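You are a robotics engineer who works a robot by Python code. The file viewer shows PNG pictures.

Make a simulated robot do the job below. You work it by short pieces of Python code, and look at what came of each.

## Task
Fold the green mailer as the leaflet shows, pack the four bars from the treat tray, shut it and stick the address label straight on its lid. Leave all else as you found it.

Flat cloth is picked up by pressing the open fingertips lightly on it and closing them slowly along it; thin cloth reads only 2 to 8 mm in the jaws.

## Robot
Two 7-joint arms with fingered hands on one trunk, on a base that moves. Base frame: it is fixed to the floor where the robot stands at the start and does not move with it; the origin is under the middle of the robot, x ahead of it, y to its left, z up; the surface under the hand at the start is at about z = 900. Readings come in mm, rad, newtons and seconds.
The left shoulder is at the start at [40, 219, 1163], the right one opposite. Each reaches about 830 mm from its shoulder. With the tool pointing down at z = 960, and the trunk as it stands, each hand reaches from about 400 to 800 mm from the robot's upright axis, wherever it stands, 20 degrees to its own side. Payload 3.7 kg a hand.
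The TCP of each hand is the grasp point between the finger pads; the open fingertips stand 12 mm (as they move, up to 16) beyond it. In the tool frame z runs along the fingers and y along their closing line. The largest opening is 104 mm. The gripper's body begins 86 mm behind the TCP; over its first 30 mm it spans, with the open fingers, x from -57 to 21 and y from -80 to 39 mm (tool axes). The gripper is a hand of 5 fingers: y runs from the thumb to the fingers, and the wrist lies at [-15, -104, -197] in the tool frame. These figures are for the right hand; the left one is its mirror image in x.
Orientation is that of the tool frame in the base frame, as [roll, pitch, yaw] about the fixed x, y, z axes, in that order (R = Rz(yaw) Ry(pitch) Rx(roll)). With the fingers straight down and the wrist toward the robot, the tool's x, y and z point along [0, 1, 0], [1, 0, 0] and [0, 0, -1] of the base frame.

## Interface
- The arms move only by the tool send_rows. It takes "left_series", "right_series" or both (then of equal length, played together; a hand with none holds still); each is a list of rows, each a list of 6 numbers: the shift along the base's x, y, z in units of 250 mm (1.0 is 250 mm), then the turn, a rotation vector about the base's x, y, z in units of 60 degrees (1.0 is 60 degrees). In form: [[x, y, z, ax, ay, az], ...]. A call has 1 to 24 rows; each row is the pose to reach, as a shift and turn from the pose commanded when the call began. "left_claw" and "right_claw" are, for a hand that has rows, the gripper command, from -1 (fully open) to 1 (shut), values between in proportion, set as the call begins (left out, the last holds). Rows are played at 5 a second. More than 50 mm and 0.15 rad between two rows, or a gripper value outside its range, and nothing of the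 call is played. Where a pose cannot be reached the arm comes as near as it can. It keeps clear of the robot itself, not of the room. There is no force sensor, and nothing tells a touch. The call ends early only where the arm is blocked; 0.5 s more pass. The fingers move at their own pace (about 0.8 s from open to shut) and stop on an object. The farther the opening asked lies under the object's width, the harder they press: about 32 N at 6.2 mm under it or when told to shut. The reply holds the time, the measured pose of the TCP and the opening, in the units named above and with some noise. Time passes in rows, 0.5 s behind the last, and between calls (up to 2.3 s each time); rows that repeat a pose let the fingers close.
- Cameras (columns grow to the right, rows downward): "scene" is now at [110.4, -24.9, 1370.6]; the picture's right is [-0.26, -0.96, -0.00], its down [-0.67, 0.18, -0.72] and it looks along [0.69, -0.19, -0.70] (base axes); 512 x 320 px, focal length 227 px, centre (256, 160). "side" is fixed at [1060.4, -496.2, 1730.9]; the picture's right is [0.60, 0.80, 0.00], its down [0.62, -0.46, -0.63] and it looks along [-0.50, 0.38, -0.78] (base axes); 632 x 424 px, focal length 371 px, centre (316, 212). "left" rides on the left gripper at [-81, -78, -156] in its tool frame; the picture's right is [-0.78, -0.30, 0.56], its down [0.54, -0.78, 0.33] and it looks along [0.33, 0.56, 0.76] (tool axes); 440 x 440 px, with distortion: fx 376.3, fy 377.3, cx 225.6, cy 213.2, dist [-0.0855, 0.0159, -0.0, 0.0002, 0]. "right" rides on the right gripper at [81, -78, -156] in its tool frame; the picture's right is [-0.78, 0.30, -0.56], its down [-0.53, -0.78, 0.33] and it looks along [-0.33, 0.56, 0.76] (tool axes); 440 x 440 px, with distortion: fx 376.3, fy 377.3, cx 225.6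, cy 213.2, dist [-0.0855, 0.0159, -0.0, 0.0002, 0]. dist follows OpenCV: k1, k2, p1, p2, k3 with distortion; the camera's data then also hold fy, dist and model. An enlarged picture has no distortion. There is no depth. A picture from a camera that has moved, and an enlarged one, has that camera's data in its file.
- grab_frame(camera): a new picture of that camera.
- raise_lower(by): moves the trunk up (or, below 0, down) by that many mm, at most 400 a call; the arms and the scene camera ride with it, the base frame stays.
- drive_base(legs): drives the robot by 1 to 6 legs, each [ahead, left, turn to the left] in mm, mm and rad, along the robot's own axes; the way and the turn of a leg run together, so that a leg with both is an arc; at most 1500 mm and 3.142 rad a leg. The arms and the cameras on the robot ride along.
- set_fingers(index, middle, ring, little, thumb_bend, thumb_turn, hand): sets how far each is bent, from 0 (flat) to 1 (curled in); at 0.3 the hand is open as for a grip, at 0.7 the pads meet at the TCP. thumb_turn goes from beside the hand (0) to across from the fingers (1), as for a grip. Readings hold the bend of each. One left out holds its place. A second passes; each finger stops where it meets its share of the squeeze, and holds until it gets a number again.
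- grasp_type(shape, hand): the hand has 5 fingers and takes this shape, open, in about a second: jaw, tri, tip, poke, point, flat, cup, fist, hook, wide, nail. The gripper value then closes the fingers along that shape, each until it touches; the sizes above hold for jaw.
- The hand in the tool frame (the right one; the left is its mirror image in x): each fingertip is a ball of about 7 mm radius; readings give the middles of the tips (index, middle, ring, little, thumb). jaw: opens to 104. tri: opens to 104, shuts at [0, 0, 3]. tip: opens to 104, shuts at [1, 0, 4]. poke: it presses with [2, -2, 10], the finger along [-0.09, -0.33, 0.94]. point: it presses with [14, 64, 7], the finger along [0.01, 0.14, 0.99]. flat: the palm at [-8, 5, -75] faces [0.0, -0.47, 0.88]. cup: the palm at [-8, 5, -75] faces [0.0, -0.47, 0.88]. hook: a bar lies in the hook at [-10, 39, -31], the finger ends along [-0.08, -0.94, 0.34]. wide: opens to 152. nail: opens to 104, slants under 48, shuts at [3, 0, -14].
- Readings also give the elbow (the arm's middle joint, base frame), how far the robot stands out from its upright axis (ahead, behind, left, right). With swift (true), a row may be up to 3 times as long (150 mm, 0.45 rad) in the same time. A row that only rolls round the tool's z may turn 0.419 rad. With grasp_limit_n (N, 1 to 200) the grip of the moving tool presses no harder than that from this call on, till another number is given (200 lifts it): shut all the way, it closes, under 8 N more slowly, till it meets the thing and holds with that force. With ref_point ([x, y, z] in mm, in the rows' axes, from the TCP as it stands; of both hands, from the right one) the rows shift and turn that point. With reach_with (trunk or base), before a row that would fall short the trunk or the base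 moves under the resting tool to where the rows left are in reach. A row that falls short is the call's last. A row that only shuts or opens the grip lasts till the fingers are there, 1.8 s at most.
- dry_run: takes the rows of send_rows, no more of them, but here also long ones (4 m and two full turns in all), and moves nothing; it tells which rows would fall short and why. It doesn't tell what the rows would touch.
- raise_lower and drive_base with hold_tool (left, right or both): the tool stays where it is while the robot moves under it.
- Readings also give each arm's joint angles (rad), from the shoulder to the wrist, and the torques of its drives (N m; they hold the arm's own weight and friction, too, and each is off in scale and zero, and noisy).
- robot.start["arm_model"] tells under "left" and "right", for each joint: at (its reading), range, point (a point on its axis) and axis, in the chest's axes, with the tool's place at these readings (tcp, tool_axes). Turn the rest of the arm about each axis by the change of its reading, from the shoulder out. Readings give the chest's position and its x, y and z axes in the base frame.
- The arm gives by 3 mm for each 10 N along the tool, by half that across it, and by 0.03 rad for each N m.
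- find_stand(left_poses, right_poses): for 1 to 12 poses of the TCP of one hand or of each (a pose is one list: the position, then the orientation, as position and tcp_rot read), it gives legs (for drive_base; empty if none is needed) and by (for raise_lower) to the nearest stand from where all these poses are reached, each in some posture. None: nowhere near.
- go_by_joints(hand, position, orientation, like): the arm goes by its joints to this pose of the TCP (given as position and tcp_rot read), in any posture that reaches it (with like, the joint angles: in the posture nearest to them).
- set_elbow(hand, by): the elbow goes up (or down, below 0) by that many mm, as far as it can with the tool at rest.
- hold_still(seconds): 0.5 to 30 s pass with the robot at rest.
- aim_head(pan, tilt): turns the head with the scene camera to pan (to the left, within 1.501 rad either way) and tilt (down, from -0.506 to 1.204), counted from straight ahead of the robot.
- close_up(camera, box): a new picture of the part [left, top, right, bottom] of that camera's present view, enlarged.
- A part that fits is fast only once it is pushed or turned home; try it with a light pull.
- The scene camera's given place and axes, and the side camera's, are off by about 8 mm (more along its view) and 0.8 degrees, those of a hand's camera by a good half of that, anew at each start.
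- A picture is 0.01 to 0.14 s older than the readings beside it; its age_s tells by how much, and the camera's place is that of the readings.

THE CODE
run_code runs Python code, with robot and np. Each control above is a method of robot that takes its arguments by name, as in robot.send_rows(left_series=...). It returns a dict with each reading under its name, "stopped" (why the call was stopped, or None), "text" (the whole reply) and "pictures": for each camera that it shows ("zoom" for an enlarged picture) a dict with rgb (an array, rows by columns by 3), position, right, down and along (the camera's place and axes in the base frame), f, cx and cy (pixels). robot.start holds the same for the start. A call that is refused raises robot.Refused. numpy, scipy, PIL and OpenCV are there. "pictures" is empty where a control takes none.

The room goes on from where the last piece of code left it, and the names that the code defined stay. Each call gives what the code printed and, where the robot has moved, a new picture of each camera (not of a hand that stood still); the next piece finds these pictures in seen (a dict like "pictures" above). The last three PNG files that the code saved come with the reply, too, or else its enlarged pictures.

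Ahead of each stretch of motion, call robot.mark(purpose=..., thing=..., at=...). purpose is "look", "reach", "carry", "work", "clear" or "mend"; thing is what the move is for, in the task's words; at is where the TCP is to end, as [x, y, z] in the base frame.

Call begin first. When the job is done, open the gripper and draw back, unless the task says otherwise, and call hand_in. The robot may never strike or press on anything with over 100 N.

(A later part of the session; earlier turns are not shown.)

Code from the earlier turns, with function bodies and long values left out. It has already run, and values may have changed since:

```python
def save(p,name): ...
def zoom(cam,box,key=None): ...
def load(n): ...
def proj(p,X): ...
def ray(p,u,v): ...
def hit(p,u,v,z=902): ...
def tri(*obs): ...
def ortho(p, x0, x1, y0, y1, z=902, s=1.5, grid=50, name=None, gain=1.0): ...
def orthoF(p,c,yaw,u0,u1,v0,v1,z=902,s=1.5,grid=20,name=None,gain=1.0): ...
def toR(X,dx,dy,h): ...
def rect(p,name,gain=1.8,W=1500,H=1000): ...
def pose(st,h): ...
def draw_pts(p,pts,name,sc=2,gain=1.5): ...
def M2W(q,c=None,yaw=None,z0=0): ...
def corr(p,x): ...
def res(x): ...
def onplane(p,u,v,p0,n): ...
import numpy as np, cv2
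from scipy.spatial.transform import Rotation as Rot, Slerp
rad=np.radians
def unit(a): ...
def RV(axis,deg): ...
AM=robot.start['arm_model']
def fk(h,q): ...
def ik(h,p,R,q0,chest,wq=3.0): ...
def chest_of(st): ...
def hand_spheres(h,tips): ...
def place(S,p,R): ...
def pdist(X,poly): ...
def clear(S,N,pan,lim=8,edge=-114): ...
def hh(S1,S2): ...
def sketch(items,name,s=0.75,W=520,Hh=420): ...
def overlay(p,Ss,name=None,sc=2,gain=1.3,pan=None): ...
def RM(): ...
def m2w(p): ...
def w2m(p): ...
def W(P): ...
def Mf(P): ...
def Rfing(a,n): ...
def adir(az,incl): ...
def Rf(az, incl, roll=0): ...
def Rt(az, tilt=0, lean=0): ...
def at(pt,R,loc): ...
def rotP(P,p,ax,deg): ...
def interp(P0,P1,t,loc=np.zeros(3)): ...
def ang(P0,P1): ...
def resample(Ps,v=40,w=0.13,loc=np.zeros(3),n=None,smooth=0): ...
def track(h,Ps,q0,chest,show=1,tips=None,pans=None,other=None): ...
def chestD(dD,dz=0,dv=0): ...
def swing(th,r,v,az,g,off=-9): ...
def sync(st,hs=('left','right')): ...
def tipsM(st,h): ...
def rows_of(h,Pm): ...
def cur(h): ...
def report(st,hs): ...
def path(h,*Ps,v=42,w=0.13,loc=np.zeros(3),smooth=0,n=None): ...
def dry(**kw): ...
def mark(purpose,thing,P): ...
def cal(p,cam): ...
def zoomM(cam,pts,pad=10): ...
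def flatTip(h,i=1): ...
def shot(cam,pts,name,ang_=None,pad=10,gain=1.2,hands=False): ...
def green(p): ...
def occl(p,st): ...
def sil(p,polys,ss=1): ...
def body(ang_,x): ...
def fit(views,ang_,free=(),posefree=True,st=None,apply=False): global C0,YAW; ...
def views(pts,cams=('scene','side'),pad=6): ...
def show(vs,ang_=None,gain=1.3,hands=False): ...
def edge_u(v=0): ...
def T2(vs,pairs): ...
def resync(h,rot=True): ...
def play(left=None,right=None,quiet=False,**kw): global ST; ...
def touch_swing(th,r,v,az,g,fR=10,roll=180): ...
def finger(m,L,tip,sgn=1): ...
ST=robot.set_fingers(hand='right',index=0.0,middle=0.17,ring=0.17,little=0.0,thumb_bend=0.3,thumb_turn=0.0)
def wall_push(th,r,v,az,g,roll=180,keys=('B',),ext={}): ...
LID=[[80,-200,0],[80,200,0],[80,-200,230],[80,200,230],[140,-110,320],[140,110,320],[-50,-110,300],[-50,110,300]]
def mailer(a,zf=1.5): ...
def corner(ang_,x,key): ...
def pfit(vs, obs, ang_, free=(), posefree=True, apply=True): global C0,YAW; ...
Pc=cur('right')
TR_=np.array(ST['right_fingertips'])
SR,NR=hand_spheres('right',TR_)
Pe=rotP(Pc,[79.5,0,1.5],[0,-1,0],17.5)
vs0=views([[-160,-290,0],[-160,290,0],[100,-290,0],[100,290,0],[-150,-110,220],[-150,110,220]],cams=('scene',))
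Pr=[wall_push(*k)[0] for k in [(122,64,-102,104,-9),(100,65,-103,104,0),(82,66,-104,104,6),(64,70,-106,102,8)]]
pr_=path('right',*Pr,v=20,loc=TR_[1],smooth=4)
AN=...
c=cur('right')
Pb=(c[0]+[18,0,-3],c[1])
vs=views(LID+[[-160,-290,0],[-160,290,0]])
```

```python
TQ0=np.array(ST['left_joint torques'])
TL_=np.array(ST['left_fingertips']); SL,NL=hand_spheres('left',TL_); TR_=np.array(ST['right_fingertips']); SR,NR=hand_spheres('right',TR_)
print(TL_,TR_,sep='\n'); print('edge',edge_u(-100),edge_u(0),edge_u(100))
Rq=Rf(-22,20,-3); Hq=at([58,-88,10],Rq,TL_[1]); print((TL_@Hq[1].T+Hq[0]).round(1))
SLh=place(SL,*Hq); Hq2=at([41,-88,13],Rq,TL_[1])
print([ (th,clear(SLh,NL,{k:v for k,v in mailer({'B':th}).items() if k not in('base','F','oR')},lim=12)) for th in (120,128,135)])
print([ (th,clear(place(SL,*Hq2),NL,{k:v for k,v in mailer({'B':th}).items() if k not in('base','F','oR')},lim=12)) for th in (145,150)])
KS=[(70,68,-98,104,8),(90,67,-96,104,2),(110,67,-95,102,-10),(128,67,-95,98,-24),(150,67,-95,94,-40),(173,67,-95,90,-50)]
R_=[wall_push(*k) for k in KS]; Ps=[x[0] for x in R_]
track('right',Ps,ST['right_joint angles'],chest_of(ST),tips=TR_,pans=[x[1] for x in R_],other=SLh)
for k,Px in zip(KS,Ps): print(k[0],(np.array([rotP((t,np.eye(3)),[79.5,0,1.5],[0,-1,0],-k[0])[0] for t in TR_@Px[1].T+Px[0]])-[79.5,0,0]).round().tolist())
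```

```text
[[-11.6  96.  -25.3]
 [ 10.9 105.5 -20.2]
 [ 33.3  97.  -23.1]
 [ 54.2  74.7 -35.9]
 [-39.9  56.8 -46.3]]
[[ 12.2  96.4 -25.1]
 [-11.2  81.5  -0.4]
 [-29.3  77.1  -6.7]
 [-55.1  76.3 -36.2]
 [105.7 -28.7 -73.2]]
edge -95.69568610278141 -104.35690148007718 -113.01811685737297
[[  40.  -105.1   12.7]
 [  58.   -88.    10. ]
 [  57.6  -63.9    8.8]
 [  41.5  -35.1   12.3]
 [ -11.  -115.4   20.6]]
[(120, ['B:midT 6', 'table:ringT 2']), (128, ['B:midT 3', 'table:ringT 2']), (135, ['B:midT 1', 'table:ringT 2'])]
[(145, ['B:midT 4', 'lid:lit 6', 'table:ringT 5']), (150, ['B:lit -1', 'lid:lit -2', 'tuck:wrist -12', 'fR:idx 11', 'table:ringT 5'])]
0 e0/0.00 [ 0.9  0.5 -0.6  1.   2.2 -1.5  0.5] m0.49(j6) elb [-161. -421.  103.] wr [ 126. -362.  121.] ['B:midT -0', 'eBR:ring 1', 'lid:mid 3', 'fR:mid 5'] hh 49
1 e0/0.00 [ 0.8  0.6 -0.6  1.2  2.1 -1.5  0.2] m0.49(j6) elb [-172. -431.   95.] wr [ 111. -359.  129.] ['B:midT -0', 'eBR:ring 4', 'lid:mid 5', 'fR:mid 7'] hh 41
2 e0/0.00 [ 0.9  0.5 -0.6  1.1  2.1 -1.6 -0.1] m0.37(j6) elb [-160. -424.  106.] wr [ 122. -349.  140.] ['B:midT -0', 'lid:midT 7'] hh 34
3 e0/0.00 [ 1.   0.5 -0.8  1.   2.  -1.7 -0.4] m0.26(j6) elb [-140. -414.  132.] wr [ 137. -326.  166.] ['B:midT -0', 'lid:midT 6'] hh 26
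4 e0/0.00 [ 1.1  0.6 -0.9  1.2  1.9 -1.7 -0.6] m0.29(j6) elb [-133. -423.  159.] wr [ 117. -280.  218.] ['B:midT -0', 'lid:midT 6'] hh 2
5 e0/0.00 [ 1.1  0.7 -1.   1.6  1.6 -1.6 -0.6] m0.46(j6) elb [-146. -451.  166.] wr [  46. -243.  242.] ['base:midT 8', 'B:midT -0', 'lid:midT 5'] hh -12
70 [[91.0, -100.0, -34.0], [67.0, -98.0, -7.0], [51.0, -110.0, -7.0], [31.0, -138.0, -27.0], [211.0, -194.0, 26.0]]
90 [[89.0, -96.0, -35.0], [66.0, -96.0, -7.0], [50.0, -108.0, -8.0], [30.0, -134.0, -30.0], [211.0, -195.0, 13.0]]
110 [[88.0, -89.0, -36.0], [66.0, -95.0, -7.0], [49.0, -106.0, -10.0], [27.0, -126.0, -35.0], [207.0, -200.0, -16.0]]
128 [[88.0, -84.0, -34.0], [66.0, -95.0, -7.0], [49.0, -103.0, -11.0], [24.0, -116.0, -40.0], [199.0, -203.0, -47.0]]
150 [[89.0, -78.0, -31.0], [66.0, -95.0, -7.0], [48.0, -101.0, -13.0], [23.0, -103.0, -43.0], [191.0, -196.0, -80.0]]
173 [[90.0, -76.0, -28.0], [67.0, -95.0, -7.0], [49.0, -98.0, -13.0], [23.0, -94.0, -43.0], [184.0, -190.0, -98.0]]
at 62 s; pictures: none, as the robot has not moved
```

```python
c=cur('left'); Hq0=at([57,-88,24],Rq,TL_[1]); Hq=at([58,-88,0],Rq,TL_[1])
pl_=path('left',(c[0]+[0,0,22],c[1]),Hq0,v=22,loc=TL_[1],smooth=3)+resample([Hq0,Hq],v=12)
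mark('work','mailer base, hold it down',Hq)
play(left=pl_[:2],quiet=True); TQ1=np.array(ST['left_joint torques']); print('dq',(TQ0-TQ1).round(2))
play(left=pl_[2:])
KS=[(70,73,-98,104,8),(90,73,-96,104,2),(110,73,-95,102,-10),(128,73,-95,98,-24),(145,73,-95,95,-36)]
R_=[wall_push(*k) for k in KS]; Ps=[x[0] for x in R_]
pr_=path('right',*Ps[:4],v=20,w=0.13,loc=TR_[1],smooth=4); n1=len(pr_)
pr_+=resample(Ps[3:],n=4,loc=TR_[1]); Hq2=at([30,-88,14],Rf(-22,18,-3),TL_[1])
pl_=[Hq]*n1+resample([Hq,at([52,-88,12],Rq,TL_[1]),Hq2],n=4,loc=TL_[1])
print(n1); dry(right=pr_)
mark('work','mailer back wall, crease it flat',Ps[-1])
play(left=pl_,right=pr_)
FL_=[[-160,-290,0],[-160,290,0],[100,-290,0],[100,290,0],[-150,-110,220],[-150,110,220]]
vs=views(FL_); show(vs,{'B':145},gain=1.4)
```

```text
dq [-4.03  1.83 -3.08 -3.33  1.55 -1.14  0.02]
left tcp [-31.9 -67.9 -52. ] dev [ 1.4 -0.4  2. ] rot [-0.3 -1.1 -0.2] w 0.0 q [ 0.58  0.44 -1.17  2.12 -0.03 -1.21  0.95] elb [-278.  277.   23.]
   tips [[41.3, -104.9, 8.2], [59.6, -89.0, 7.3], [58.4, -64.5, 5.6], [43.4, -35.0, 5.7], [-11.1, -115.5, 13.3]] bend [0.0, 0.0, 0.0, 0.0, 0.32, 0.0]
10
every row is in reach
right fingertips at the last pose, as now bent (base frame): [[532.0, -326.0, 983.0], [536.0, -341.0, 950.0], [553.0, -347.0, 945.0], [591.0, -353.0, 954.0], [467.0, -443.0, 1076.0]]
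left tcp [-60.4 -68.4 -43.6] dev [-0.9 -0.1 -0.4] rot [ 0.2  0.  -0.2] w 96.0 q [ 0.53  0.45 -1.18  2.22 -0.09 -1.26  0.96] elb [-290.  286.   14.]
   tips [[11.2, -106.8, 15.4], [28.2, -88.2, 7.4], [29.1, -65.1, 13.2], [13.5, -34.8, 15.1], [-40.4, -115.7, 22.2]] bend [0.0, 0.02, 0.0, 0.01, 0.32, 0.0]
right tcp [   7.5 -176.5   56. ] dev [ 0.6 -1.5  0.6] rot [ 0.5 -0.1 -0.1] w 148.7 q [ 1.03  0.53 -0.73  1.25  1.83 -1.79 -0.5 ] elb [-135. -416.  134.]
   tips [[22.3, -81.5, 84.7], [33.9, -93.8, 52.1], [43.7, -102.8, 45.7], [81.4, -107.9, 55.2], [-40.6, -201.5, 176.1]] bend [0.0, 0.15, 0.17, 0.0, 0.35, 0.14]
at 68 s; pictures: scene, right, left, side, o1.png, o2.png
```

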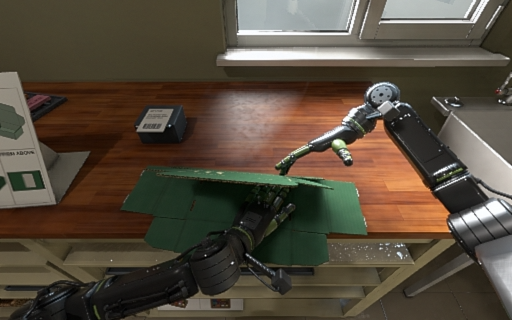

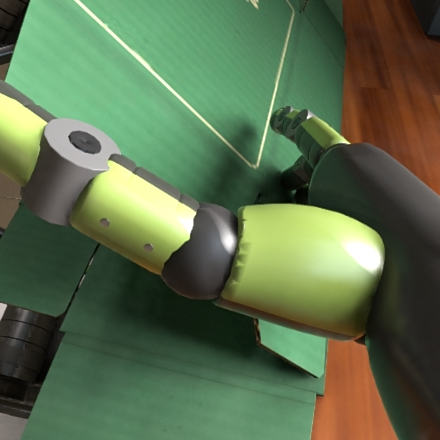

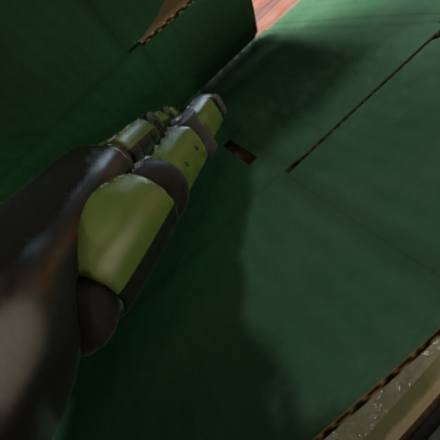

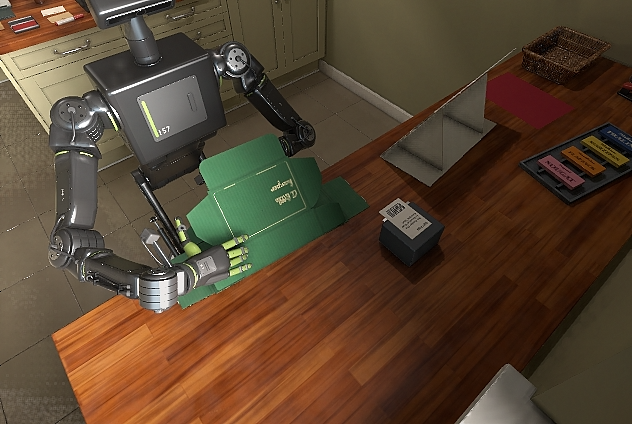

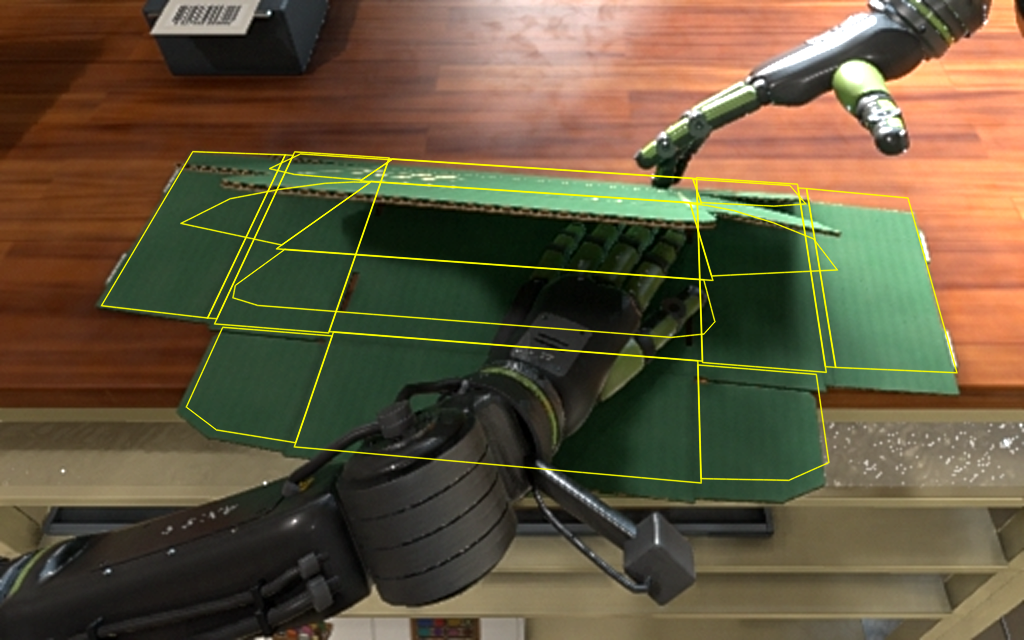

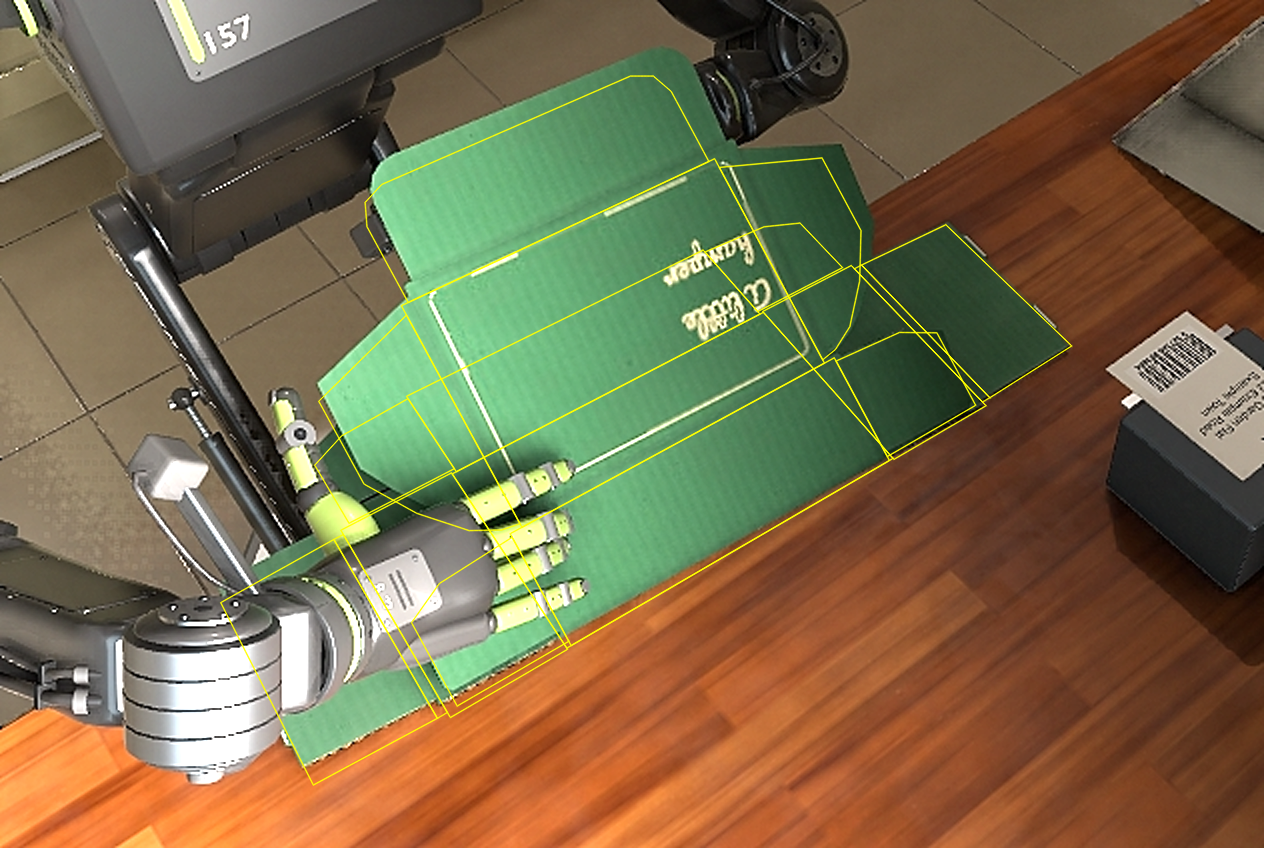

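```python
def jac(h,q):
    m=AM[h]; R=np.eye(3); t=np.zeros(3); pts=[];ax=[]
    for i in range(7):
        p=np.array(m['point'][i]); a=unit(m['axis'][i]); pts.append(R@p+t); ax.append(R@a)
        Ri=Rot.from_rotvec(a*(q[i]-m['at'][i])).as_matrix(); t=t+R@(p-Ri@p); R=R@Ri
    return np.array(pts),np.array(ax),R@np.array(m['tcp'])+t,R@np.array(m['tool_axes']).T
def Greg(h,q):
    pts,ax,p,R=jac(h,q); sx=1 if h=='left' else -1
    cs=[((pts[1]+pts[3])/2,2),(pts[3],3),((pts[3]+pts[5])/2,4),(pts[5],5),(p+R@[15*sx,-30,-100],7)]
    A=np.zeros((7,len(cs)))
    for k,(c,n) in enumerate(cs):
        for j in range(n): A[j,k]=np.cross(ax[j],(c-pts[j])/1000)@[0,0,9.81]
    return A
FREE=[('left',robot.start['left_joint angles'],robot.start['left_joint torques']),('right',robot.start['right_joint angles'],robot.start['right_joint torques']),
('left',[0.101,0.614,-1.257,2.477,-0.499,-0.841,1.035],[3.12,1.91,1.53,3.15,-0.82,0.56,0.16]),('right',[1.002,0.38,-0.717,0.716,2.332,-0.869,1.546],[16.51,2.21,4.12,4.48,0.99,0.0,0.04]),('left',[0.55,0.46,-1.2,2.24,-0.13,-1.35,1.0],TQ1)]
A=np.vstack([Greg(h,q) for h,q,t in FREE]); b=np.concatenate([t for h,q,t in FREE])
from scipy.optimize import nnls
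wt=np.tile([1,1,1,1.5,3,3,3],len(FREE)); MS=nnls(A*wt[:,None],b*wt)[0]; print(MS.round(2),(A@MS-b).reshape(-1,7).round(2))
def force(h,st=None,loc=None):
    st=st or ST; q=st[h+'_joint angles']; pts,ax,p,R=jac(h,q); loc=st[h+'_fingertips'][1] if loc is None else loc; c=p+R@loc
    J=np.array([np.cross(ax[j],(c-pts[j])/1000) for j in range(7)]); d=np.array(st[h+'_joint torques'])-Greg(h,q)@MS
    w=np.array([1,1,1,1.5,3,3,3]); F=np.linalg.lstsq(J*w[:,None],d*w,rcond=None)[0]
    print(h,'pushes with',(RM().T@chest_of(st)[1]@F).round(1),'dtau',d.round(2))
force('right'); force('left'); print(ST['right_fingertips'])
AN=pfit(vs,[(0,('iL',3),(97,307)),(0,('iR',3),(958,393)),(0,('iR',2),(911,212)),(1,('iR',2),(303,767)),(1,('iL',3),(948,224)),(1,('iL',2),(1070,343)),(0,('fL',2),(180,166)),(0,('fR',2),(839,233)),(1,('fL',2),(839,145)),(1,('fR',2),(318,384)),(1,('lid',1),(404,286))],{'B':135},free=['B','fR'])
report(ST,['right','left'])
```

```text
[0.   2.88 0.76 0.   0.94] [[-0.16 -1.26 -1.26  2.95  0.29  0.21 -0.18]
 [ 0.4  -0.67 -1.44 -0.11  0.05 -0.   -0.07]
 [-0.16  1.19 -0.09  1.28  0.25  0.21 -0.16]
 [-0.41 -0.3  -0.91 -1.27 -0.13 -0.02 -0.04]
 [-0.36  0.16 -1.09  1.75  0.25  0.19 -0.19]]
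right pushes with [-1.2  1.3 -0.6] dtau [-0.64 -1.13  0.38  0.64  0.01 -0.16  0.04]
left pushes with [ 7.3 -2.3 -3. ] dtau [ 0.34 -0.38  0.73 -2.34 -0.08 -0.35  0.14]
[[12.2, 96.4, -25.1], [-16.9, 85.0, -5.7], [-29.3, 77.1, -6.7], [-55.1, 76.3, -36.2], [105.7, -28.7, -73.2]]
shift [-6.92  0.71 -1.28] {'B': 135.3, 'fR': 4.8} res [0.7 0.8 0.7 0.3 0.7 1.3 2.3 0.5 0.9 0.7 0.3]
C0 [ 505.8 -244.2] yaw -2.53
right tcp [  18.4 -176.8   56. ] dev [ 0.6 -1.5  0.6] rot [ 0.5 -0.1 -0.1] w 148.7 q [ 1.03  0.53 -0.73  1.25  1.83 -1.79 -0.5 ] elb [-119. -419.  134.]
   tips [[31.1, -81.5, 84.7], [42.9, -93.6, 52.1], [52.9, -102.3, 45.7], [90.7, -106.6, 55.2], [-29.1, -202.9, 176.1]] bend [0.0, 0.15, 0.17, 0.0, 0.35, 0.14]
left tcp [-51.9 -70.3 -43.6] dev [-0.9 -0.2 -0.4] rot [ 0.2  0.  -0.2] w 96.0 q [ 0.53  0.45 -1.18  2.22 -0.09 -1.26  0.96] elb [-289.  278.   14.]
   tips [[20.5, -107.1, 15.4], [37.1, -88.1, 7.4], [37.5, -65.0, 13.2], [21.2, -35.0, 15.1], [-30.9, -117.2, 22.2]] bend [0.0, 0.02, 0.0, 0.01, 0.32, 0.0]
at 68 s; pictures: none, as the robot has not moved
```

```python
mark('work','mailer back wall, set the crease',cur('right'))
ST=robot.hold_still(seconds=3)
TL_=np.array(ST['left_fingertips']); c=cur('left'); Hq=(c[0]+[0,0,-14],c[1])
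TR_=np.array([[12.2,96.4,-25.1],[-11.2,81.5,-0.4],[-29.3,77.1,-6.7],[-55.1,76.3,-36.2],[105.7,-28.7,-73.2]]); SR,NR=hand_spheres('right',TR_)
Pr=[wall_push(*k)[0] for k in [(128,70,-97,98,-24),(108,70,-99,102,-10),(88,70,-102,104,2),(70,72,-105,103,8),(54,76,-108,100,10)]]
Pr[-1]=(Pr[-1][0]+[0,0,8],Pr[-1][1])
pr_=[cur('right')]*2+path('right',*Pr,v=22,loc=TR_[1],smooth=4)
track('right',Pr,ST['right_joint angles'],chest_of(ST),tips=TR_,pans=mailer({'B':62}))
mark('clear','mailer back wall',Pr[-1])
play(left=path('left',Hq,n=2),right=pr_)
vs=views(LID+[[-160,-290,0],[-160,290,0]]); show(vs,{'B':68},gain=1.5)
overlay(zoom('right',[235,130,325,220]),[],'o3.png');
```

```text
0 e0/0.00 [ 1.   0.6 -0.7  1.2  2.  -1.7 -0.3] m0.29(j6) elb [-135. -431.  122.] wr [ 136. -328.  169.] ['B:lit -1', 'eBR:lit -5']
1 e0/0.00 [ 0.9  0.6 -0.7  1.2  2.2 -1.6 -0.1] m0.42(j6) elb [-151. -445.  108.] wr [ 125. -353.  141.] ['B:litT 2', 'eBR:lit -9']
2 e0/0.00 [ 0.8  0.6 -0.7  1.2  2.2 -1.5  0.3] m0.55(j6) elb [-163. -455.  101.] wr [ 115. -365.  130.] ['B:ring 4', 'eBR:ring -5', 'lid:idx -2', 'fR:idx -3']
3 e0/0.00 [ 0.9  0.6 -0.7  1.1  2.2 -1.4  0.5] m0.57(j6) elb [-157. -447.  102.] wr [ 126. -370.  121.] ['B:mid -9', 'eBR:mid -9', 'lid:mid -4', 'fR:mid -4']
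4 e0/0.00 [ 0.9  0.6 -0.6  1.   2.3 -1.5  0.7] m0.52(j6) elb [-145. -429.  105.] wr [ 144. -375.  109.] ['B:ringT 5', 'eBR:ringT 5', 'lid:midT 6', 'fR:midT 7']
left tcp [-49.4 -69.4 -51. ] dev [1.5 0.7 6.2] rot [-0.2 -1.9 -0. ] w 96.2 q [ 0.51  0.47 -1.2   2.2  -0.15 -1.21  0.99] elb [-298.  279.   15.]
   tips [[21.4, -104.9, 9.2], [39.5, -87.1, 7.9], [37.8, -63.3, 6.5], [21.6, -33.6, 10.0], [-30.6, -115.8, 15.7]] bend [0.0, 0.0, 0.0, 0.01, 0.32, 0.0]
right tcp [  91.3 -158.8  118.5] dev [-0.3 -1.2  0.4] rot [ 0.  -0.   0.4] w 149.4 q [ 0.89  0.56 -0.64  1.    2.29 -1.48  0.72] elb [-143. -433.  102.]
   tips [[165.8, -112.4, 69.3], [130.9, -110.2, 65.1], [120.9, -120.8, 52.3], [123.1, -146.8, 23.6], [180.9, -213.2, 198.2]] bend [0.0, 0.17, 0.17, 0.0, 0.35, 0.14]
at 75 s; pictures: scene, right, left, side, o1.png, o2.png, o3.png
```

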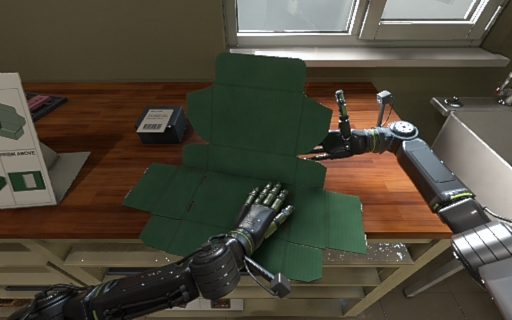

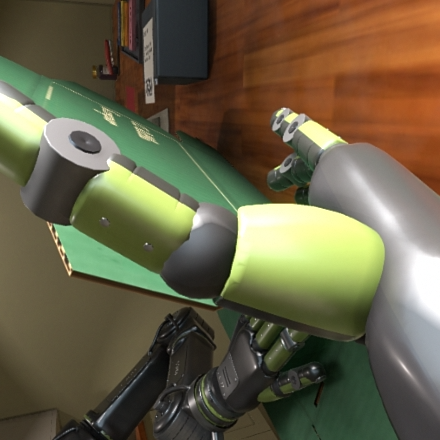

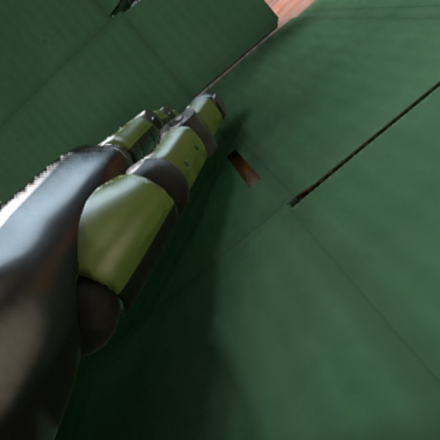

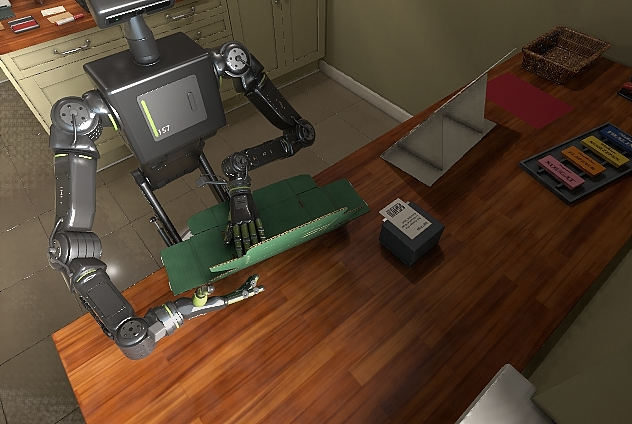

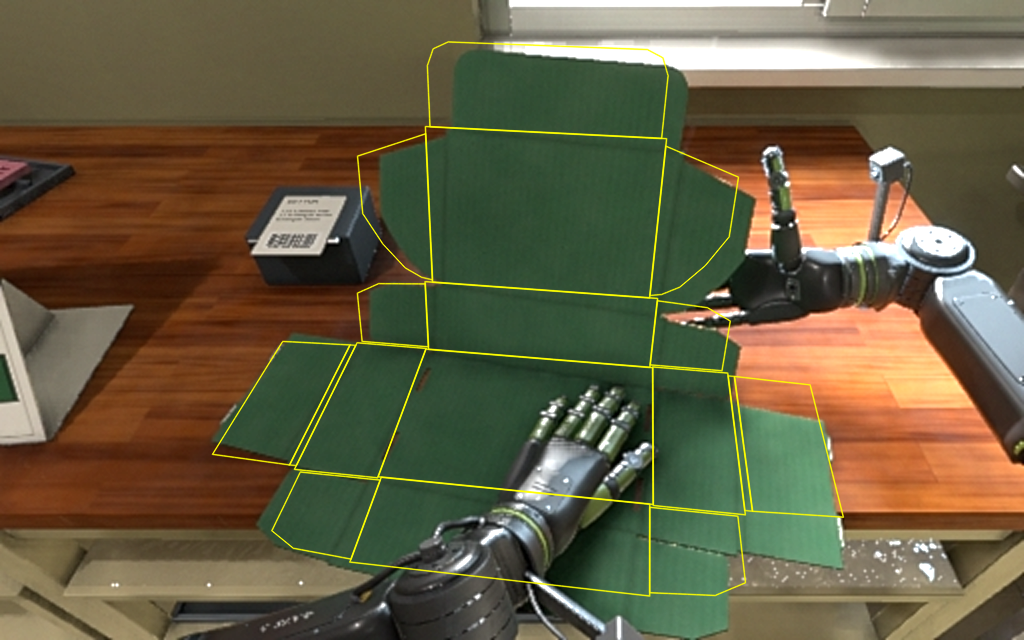

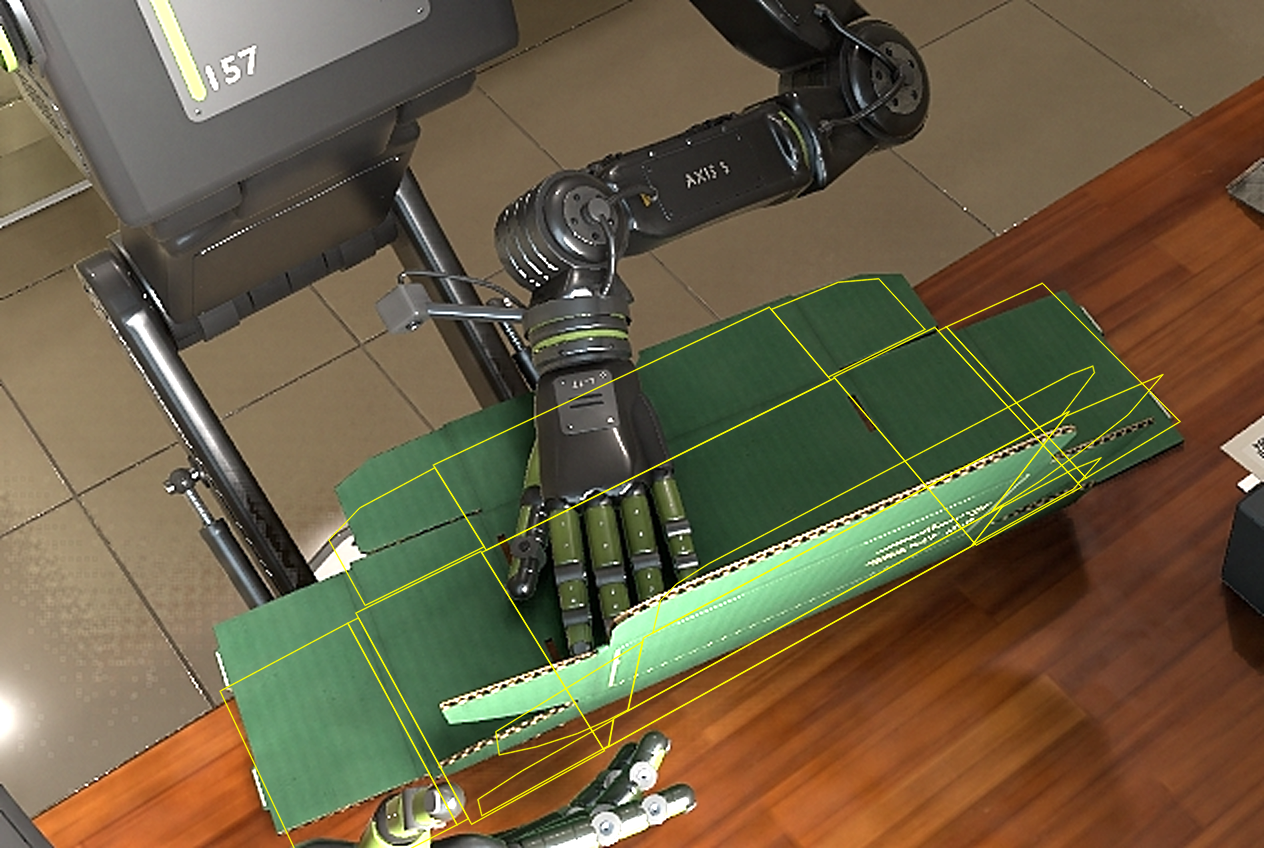

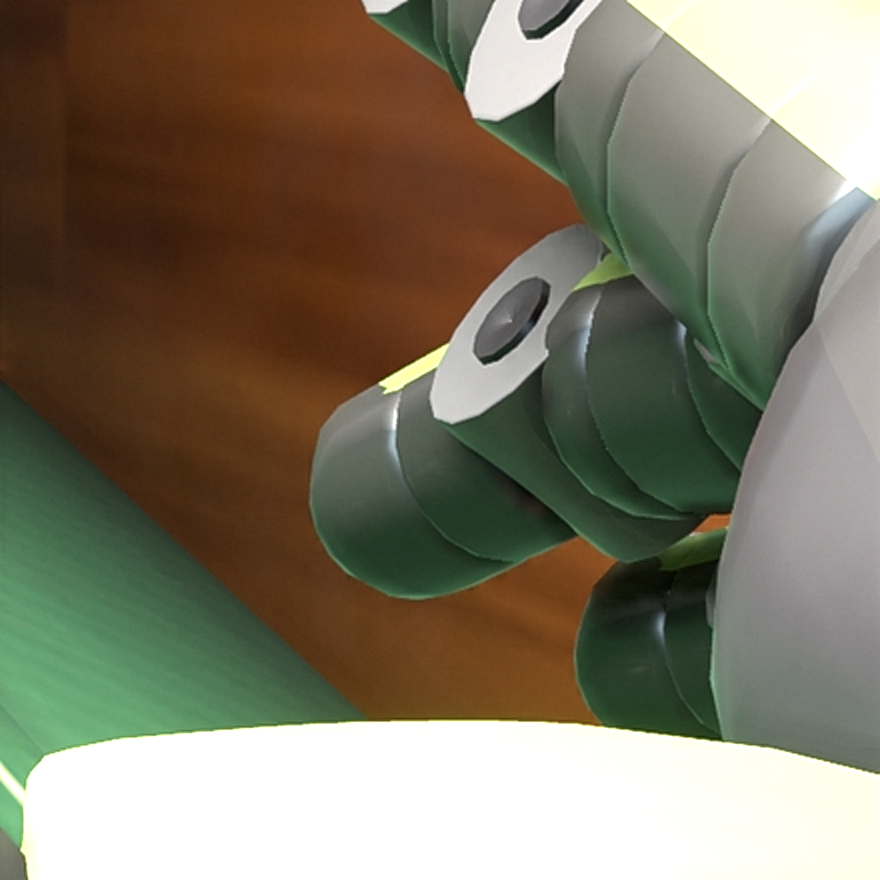

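```python
AN=pfit(vs,[(0,('iL',3),(212,441)),(0,('iR',3),(842,568)),(0,('iR',2),(823,419)),(0,('iL',2),(294,334)),(1,('iR',3),(215,625)),(1,('iR',2),(279,833)),(1,('iL',3),(1063,291)),(1,('iL',2),(1185,442)),(0,('fL',2),(381,155)),(0,('fR',2),(754,199)),(1,('fL',2),(1152,424)),(1,('fR',2),(441,706))],{'B':70},free=['B','fR'])
report(ST,['left','right']); print('edge',[round(edge_u(v)) for v in (-280,-200,-120,0,120,200,280)])
print('robot in M',w2m([ST['robot x, y, heading'][0],ST['robot x, y, heading'][1],900]))
show(vs,AN)
```

```text
shift [-15.61   1.81  -5.99] {'B': 62.9, 'fR': 7.1} res [0.5 0.3 0.9 0.6 1.6 1.1 0.6 0.9 0.5 1.2 2.8 0.4]
C0 [ 490.3 -241.7] yaw -8.52
left tcp [-26.2 -74.4 -51. ] dev [1.5 0.9 6.2] rot [ 0.  -1.9 -0. ] w 96.2 q [ 0.51  0.47 -1.2   2.2  -0.15 -1.21  0.99] elb [-310.  247.   15.]
   tips [[47.9, -102.3, 9.2], [64.1, -82.7, 7.9], [59.9, -59.2, 6.5], [40.7, -31.3, 10.0], [-2.6, -118.5, 15.7]] bend [0.0, 0.0, 0.0, 0.01, 0.32, 0.0]
right tcp [ 123.  -148.6  118.5] dev [-0.2 -1.2  0.4] rot [0.  0.  0.4] w 149.4 q [ 0.89  0.56 -0.64  1.    2.29 -1.48  0.72] elb [ -81. -446.  102.]
   tips [[192.3, -94.7, 69.3], [157.4, -96.1, 65.1], [148.5, -107.7, 52.3], [153.5, -133.3, 23.6], [217.9, -193.3, 198.2]] bend [0.0, 0.17, 0.17, 0.0, 0.35, 0.14]
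edge [-23, -40, -58, -84, -110, -127, -144]
robot in M [-424.26692694 -131.25064633    0.        ]
at 75 s; pictures: o1.png, o2.png
```

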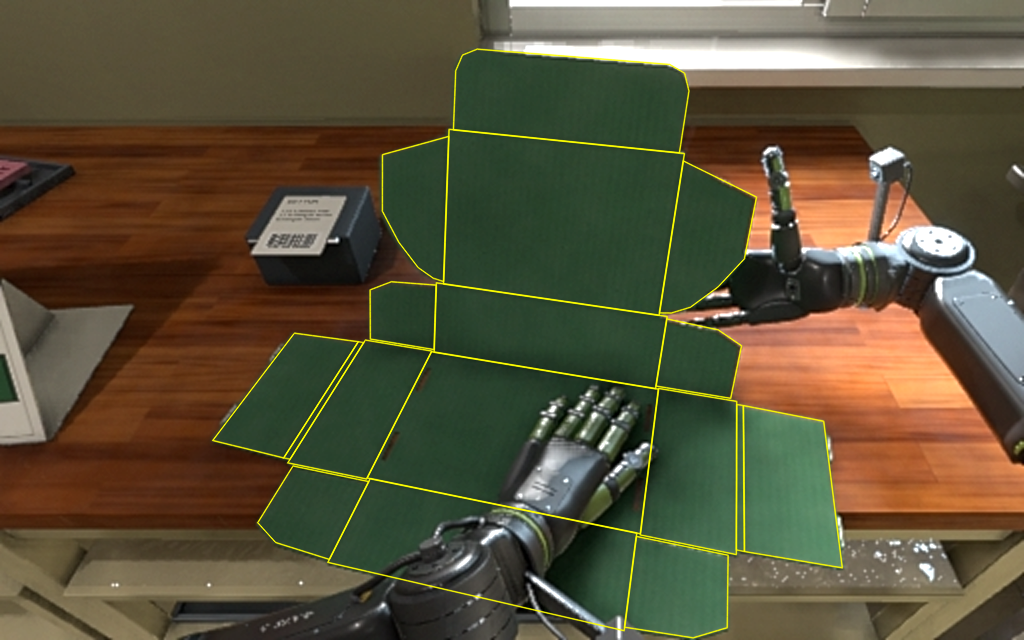

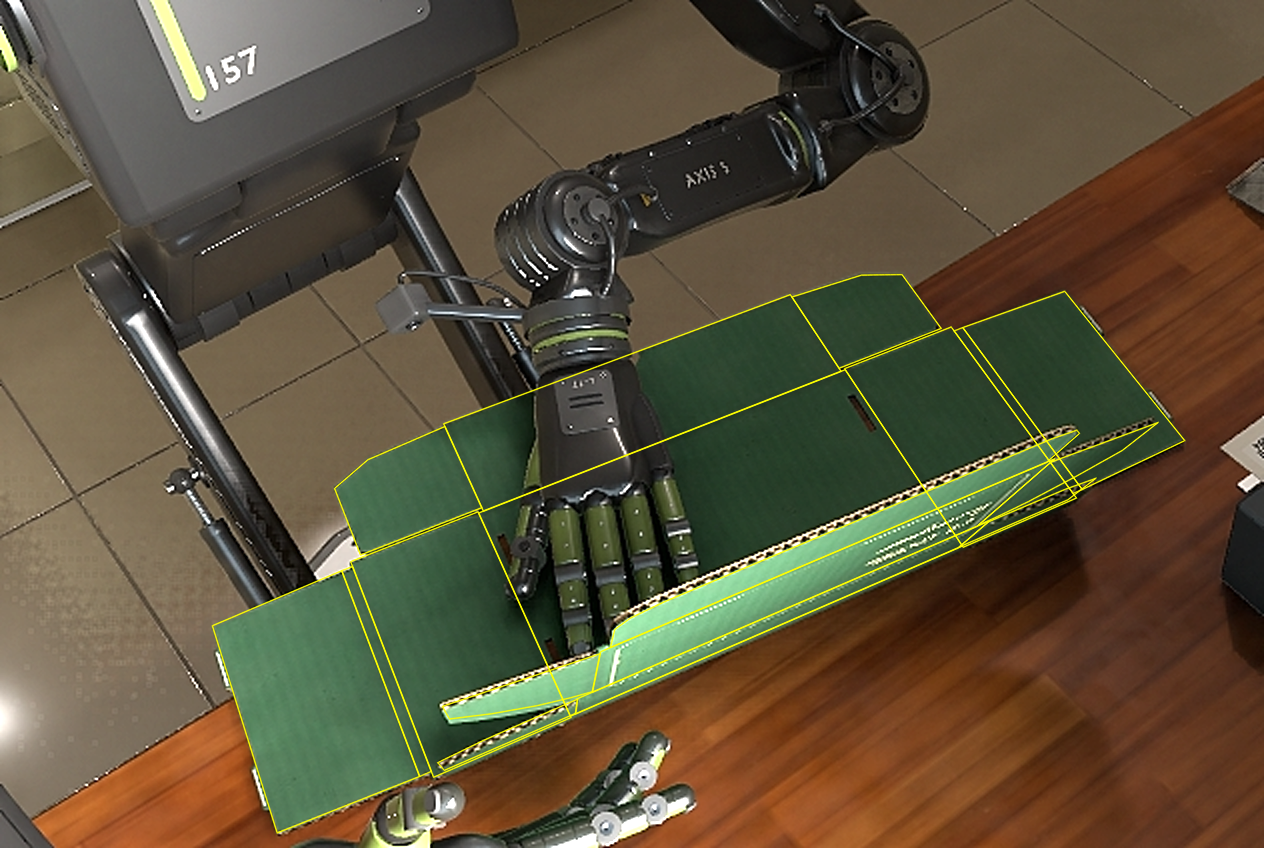

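```python
lib8=r'''
JO=np.array([[6,58.5,3],[-11,59,4],[-28,60,0],[-43,57,-19],[0,-59.5,2]],float); JS=np.array([[6,7,4],[-11,7,4],[-27,8,0],[-42,10,-12],[0,-8,3]],float)
def JAW(h,wd):
    t=wd/104; T=JS+(JO-JS)*t; T[:,2]+=4*t*(1-t)*3.0
    return T*[-1,1,1] if h=='left' else T
def claw(wd): return float(1-2*wd/104)
def Rzy(z,y):
    z=unit(z); y=np.asarray(y,float); y=unit(y-z*(y@z)); return np.array([np.cross(y,z),y,z]).T
def chestAt(u,v,head=0,dz=0):
    return (m2w([u+4,v,262.5+dz]),RM()@RV([0,0,1],head))
def frontP(th,az=-20,r=48,v=35):
    P0=(np.array([-79.5-r,v,1.5]),Rzy(adir(az,0),[0,0,1])); return rotP(P0,[-79.5,0,1.5],[0,1,0],th)
def side_geom(th,ph):
    # in (w outward, z up): outer wall direction, inner panel hinge and direction
    e=lambda a:np.array([np.cos(rad(a)),np.sin(rad(a))])
    h0=np.array([123.5,1.5]); h1=h0+78.5*e(th); h2=h1+6.5*e(th+ph/2)
    return h0,e(th),e(th-90),h2,e(th+ph),e(th+ph-90)
def sideP(h,th,ph,wd,lam,u,a=None,b=None,gap=8.5):
    s=1 if h=='left' else -1
    T=JAW(h,wd); h0,eo,no,h2,ei,ni=side_geom(th,ph); c=np.linalg.norm((T[0]-T[4])[1:])
    tp=h0+eo*a+no*gap
    bs=np.linspace(0,110,441); ds=np.array([np.linalg.norm(h2+ei*x+ni*gap-tp) for x in bs]); i0=ds.argmin(); b=bs[i0+np.argmin(abs(ds[i0:]-c))]
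    ip=h2+ei*b+ni*gap; y2=unit(ip-tp); m2=np.array([-y2[1],y2[0]])
    f=lambda q:np.array([0,s*q[0],q[1]])
    R=Rzy(np.cos(rad(lam))*np.array([1,0,0])+np.sin(rad(lam))*f(m2),f(y2))
    # turn about u so that the index (not the jaw line) meets the panel
    for it in range(3):
        d_=R@(T[0]-T[4]); an=np.arctan2(d_[2],s*d_[1])-np.arctan2(y2[1],y2[0]); R=RV([s,0,0],-np.degrees((an+np.pi)%(2*np.pi)-np.pi))@R
    return at(f(tp)+[u,0,0],R,T[4]),b
'''
exec(lib8)
for D_,dv in [(530,-10)]:
    ch=chestAt(-D_,dv); print('D',D_)
    Ps=[frontP(t) for t in (0,30,60,90,120,147)]
    qL=track('left',Ps,[-0.3,0.4,-0.8,2.1,-0.8,-0.1,1.2],ch,tips=JAW('left',3),pans=[{k:v for k,v in mailer({'B':63,'F':min(t,135)}).items() if k!='F'} for t in (0,30,60,90,120,147)])
    SLh=place(hand_spheres('left',JAW('left',3))[0],*frontP(90))
    K=[(0,0,66,20,-60,48),(25,0,66,22,-50,48),(55,5,66,28,-35,48),(85,15,66,40,-20,48),(86,50,66,52,-15,46),(86,90,66,65,-10,42),(88,125,45,78,-8,38),(90,155,25,85,-8,36),(90,180,9,88,-8,34)]
    q=np.array([0,0.4,-0.6,2.0,1.5,-0.3,1.2])
    items=[]
    for th,ph,wd,lam,u,a in K:
        Px,b=sideP('right',th,ph,wd,lam,u,a); pan=mailer({'B':63 if ph<90 else 80,'F':90,'eBR':85,'eFR':85,'oR':th,'iR':ph}); print((th,ph,wd),'b',b,end=' ')
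        q=track('right',[Px],q,ch,tips=JAW('right',wd),pans=pan,other=SLh)
        items.append((pan,[(place(hand_spheres('right',JAW('right',wd))[0],*Px),(200,0,0)),(SLh,(0,0,200))]))
    sketch([items[i] for i in (0,3,5)],'o1.png',s=0.62); sketch([items[i] for i in (6,8)],'o2.png',s=0.8)
```

```text
D 530
0 e0/0.00 [-0.4 -0.1 -0.2  1.8 -0.4  0.8  0.3] m0.26(j2) elb [-590.  161.  -34.] wr [-308.  117. -103.] ['table:thT 3']
1 e0/0.00 [-0.4  0.  -0.4  2.2 -0.3 -0.1  0.3] m0.27(j4) elb [-603.  204.  -33.] wr [-329.  117.   25.] []
2 e0/0.00 [-0.1 -0.1 -0.4  2.4 -0.1 -1.2  0.3] m0.09(j4) elb [-489.  181.  -53.] wr [-284.  117.  147.] []
3 e0/0.00 [ 0.4 -0.1 -0.3  2.2  0.1 -1.9  0.5] m0.11(j6) elb [-338.  171.  -14.] wr [-184.  117.  230.] []
4 e0/0.00 [ 0.9  0.2 -0.5  1.7  0.8 -2.   1. ] m0.04(j6) elb [-239.  264.   75.] wr [-56. 117. 251.] []
5 e0/0.00 [ 1.1  0.2 -0.7  1.   1.2 -2.   0.9] m0.04(j6) elb [-198.  247.  141.] wr [ 55. 117. 213.] ['base:ring -0', 'table:ring 3']
(0, 0, 66) b 43.25 0 e0/0.00 [-0.2 -0.1 -0.3  1.6  1.1  1.   0.5] m0.28(j2) elb [-525. -183.  -49.] wr [-245. -102.  -85.] ['oR:thT -0', 'iR:idxT -0', 'table:lit -91'] hh 183
(25, 0, 66) b 43.25 0 e0/0.00 [-0.1  0.  -0.3  1.6  0.9  1.   0.4] m0.44(j2) elb [-508. -235.  -54.] wr [-232. -143.  -92.] ['oR:thT -1', 'iR:idxT -0', 'table:lit -45'] hh 186
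(55, 5, 66) b 42.75 0 e0/0.00 [-0.   0.3 -0.4  1.6  0.7  0.9  0.3] m0.69(j2) elb [-479. -311.  -43.] wr [-207. -208.  -79.] ['oR:thT -0', 'iR:idxT 0', 'table:palm -12'] hh 175
(85, 15, 66) b 41.75 0 e0/0.00 [ 0.2  0.6 -0.5  1.7  0.4  0.7  0.3] m0.80(j4) elb [-426. -410.   11.] wr [-165. -278.  -16.] ['eFR:thT 1', 'oR:thT -1', 'iR:idxT 0', 'table:flange -11'] hh 157
(86, 50, 66) b 41.0 0 e0/0.00 [ 0.5  0.9 -0.8  1.7  0.2  0.6  0.6] m0.80(j4) elb [-378. -465.   83.] wr [-128. -316.   46.] ['eFR:thT 0', 'oR:thT -1', 'iR:idxT 0', 'table:wrist -7'] hh 134
(86, 90, 66) b 50.25 0 e0/0.00 [ 1.1  1.  -1.3  1.7 -0.2  0.5  1.2] m0.83(j4) elb [-318. -482.  179.] wr [ -82. -313.  133.] ['eFR:thT -1', 'oR:thT -0', 'iR:idxT -0'] hh 105
(88, 125, 45) b 41.75 0 e0/0.00 [ 1.4  0.9 -1.6  1.5 -0.5  0.7  1.5] m0.96(j3) elb [-276. -460.  226.] wr [ -35. -300.  175.] ['eFR:thT -2', 'oR:thT -0', 'iR:idxT 0'] hh 108
(90, 155, 25) b 33.5 0 e0/0.00 [ 1.4  0.8 -1.6  1.4 -0.5  0.9  1.6] m0.92(j3) elb [-260. -446.  233.] wr [ -11. -299.  179.] ['eFR:thT -4', 'oR:thT -1', 'sR:lit 4', 'iR:idxT -1'] hh 121
(90, 180, 9) b 49.0 0 e0/0.00 [ 1.8  0.6 -2.   1.4 -0.9  1.   2.2] m0.59(j3) elb [-216. -382.  315.] wr [  -0. -195.  248.] ['eFR:thT -4', 'oR:thT -1', 'sR:th 7', 'iR:idxT 0'] hh 105
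at 75 s; pictures: o1.png, o2.png
```

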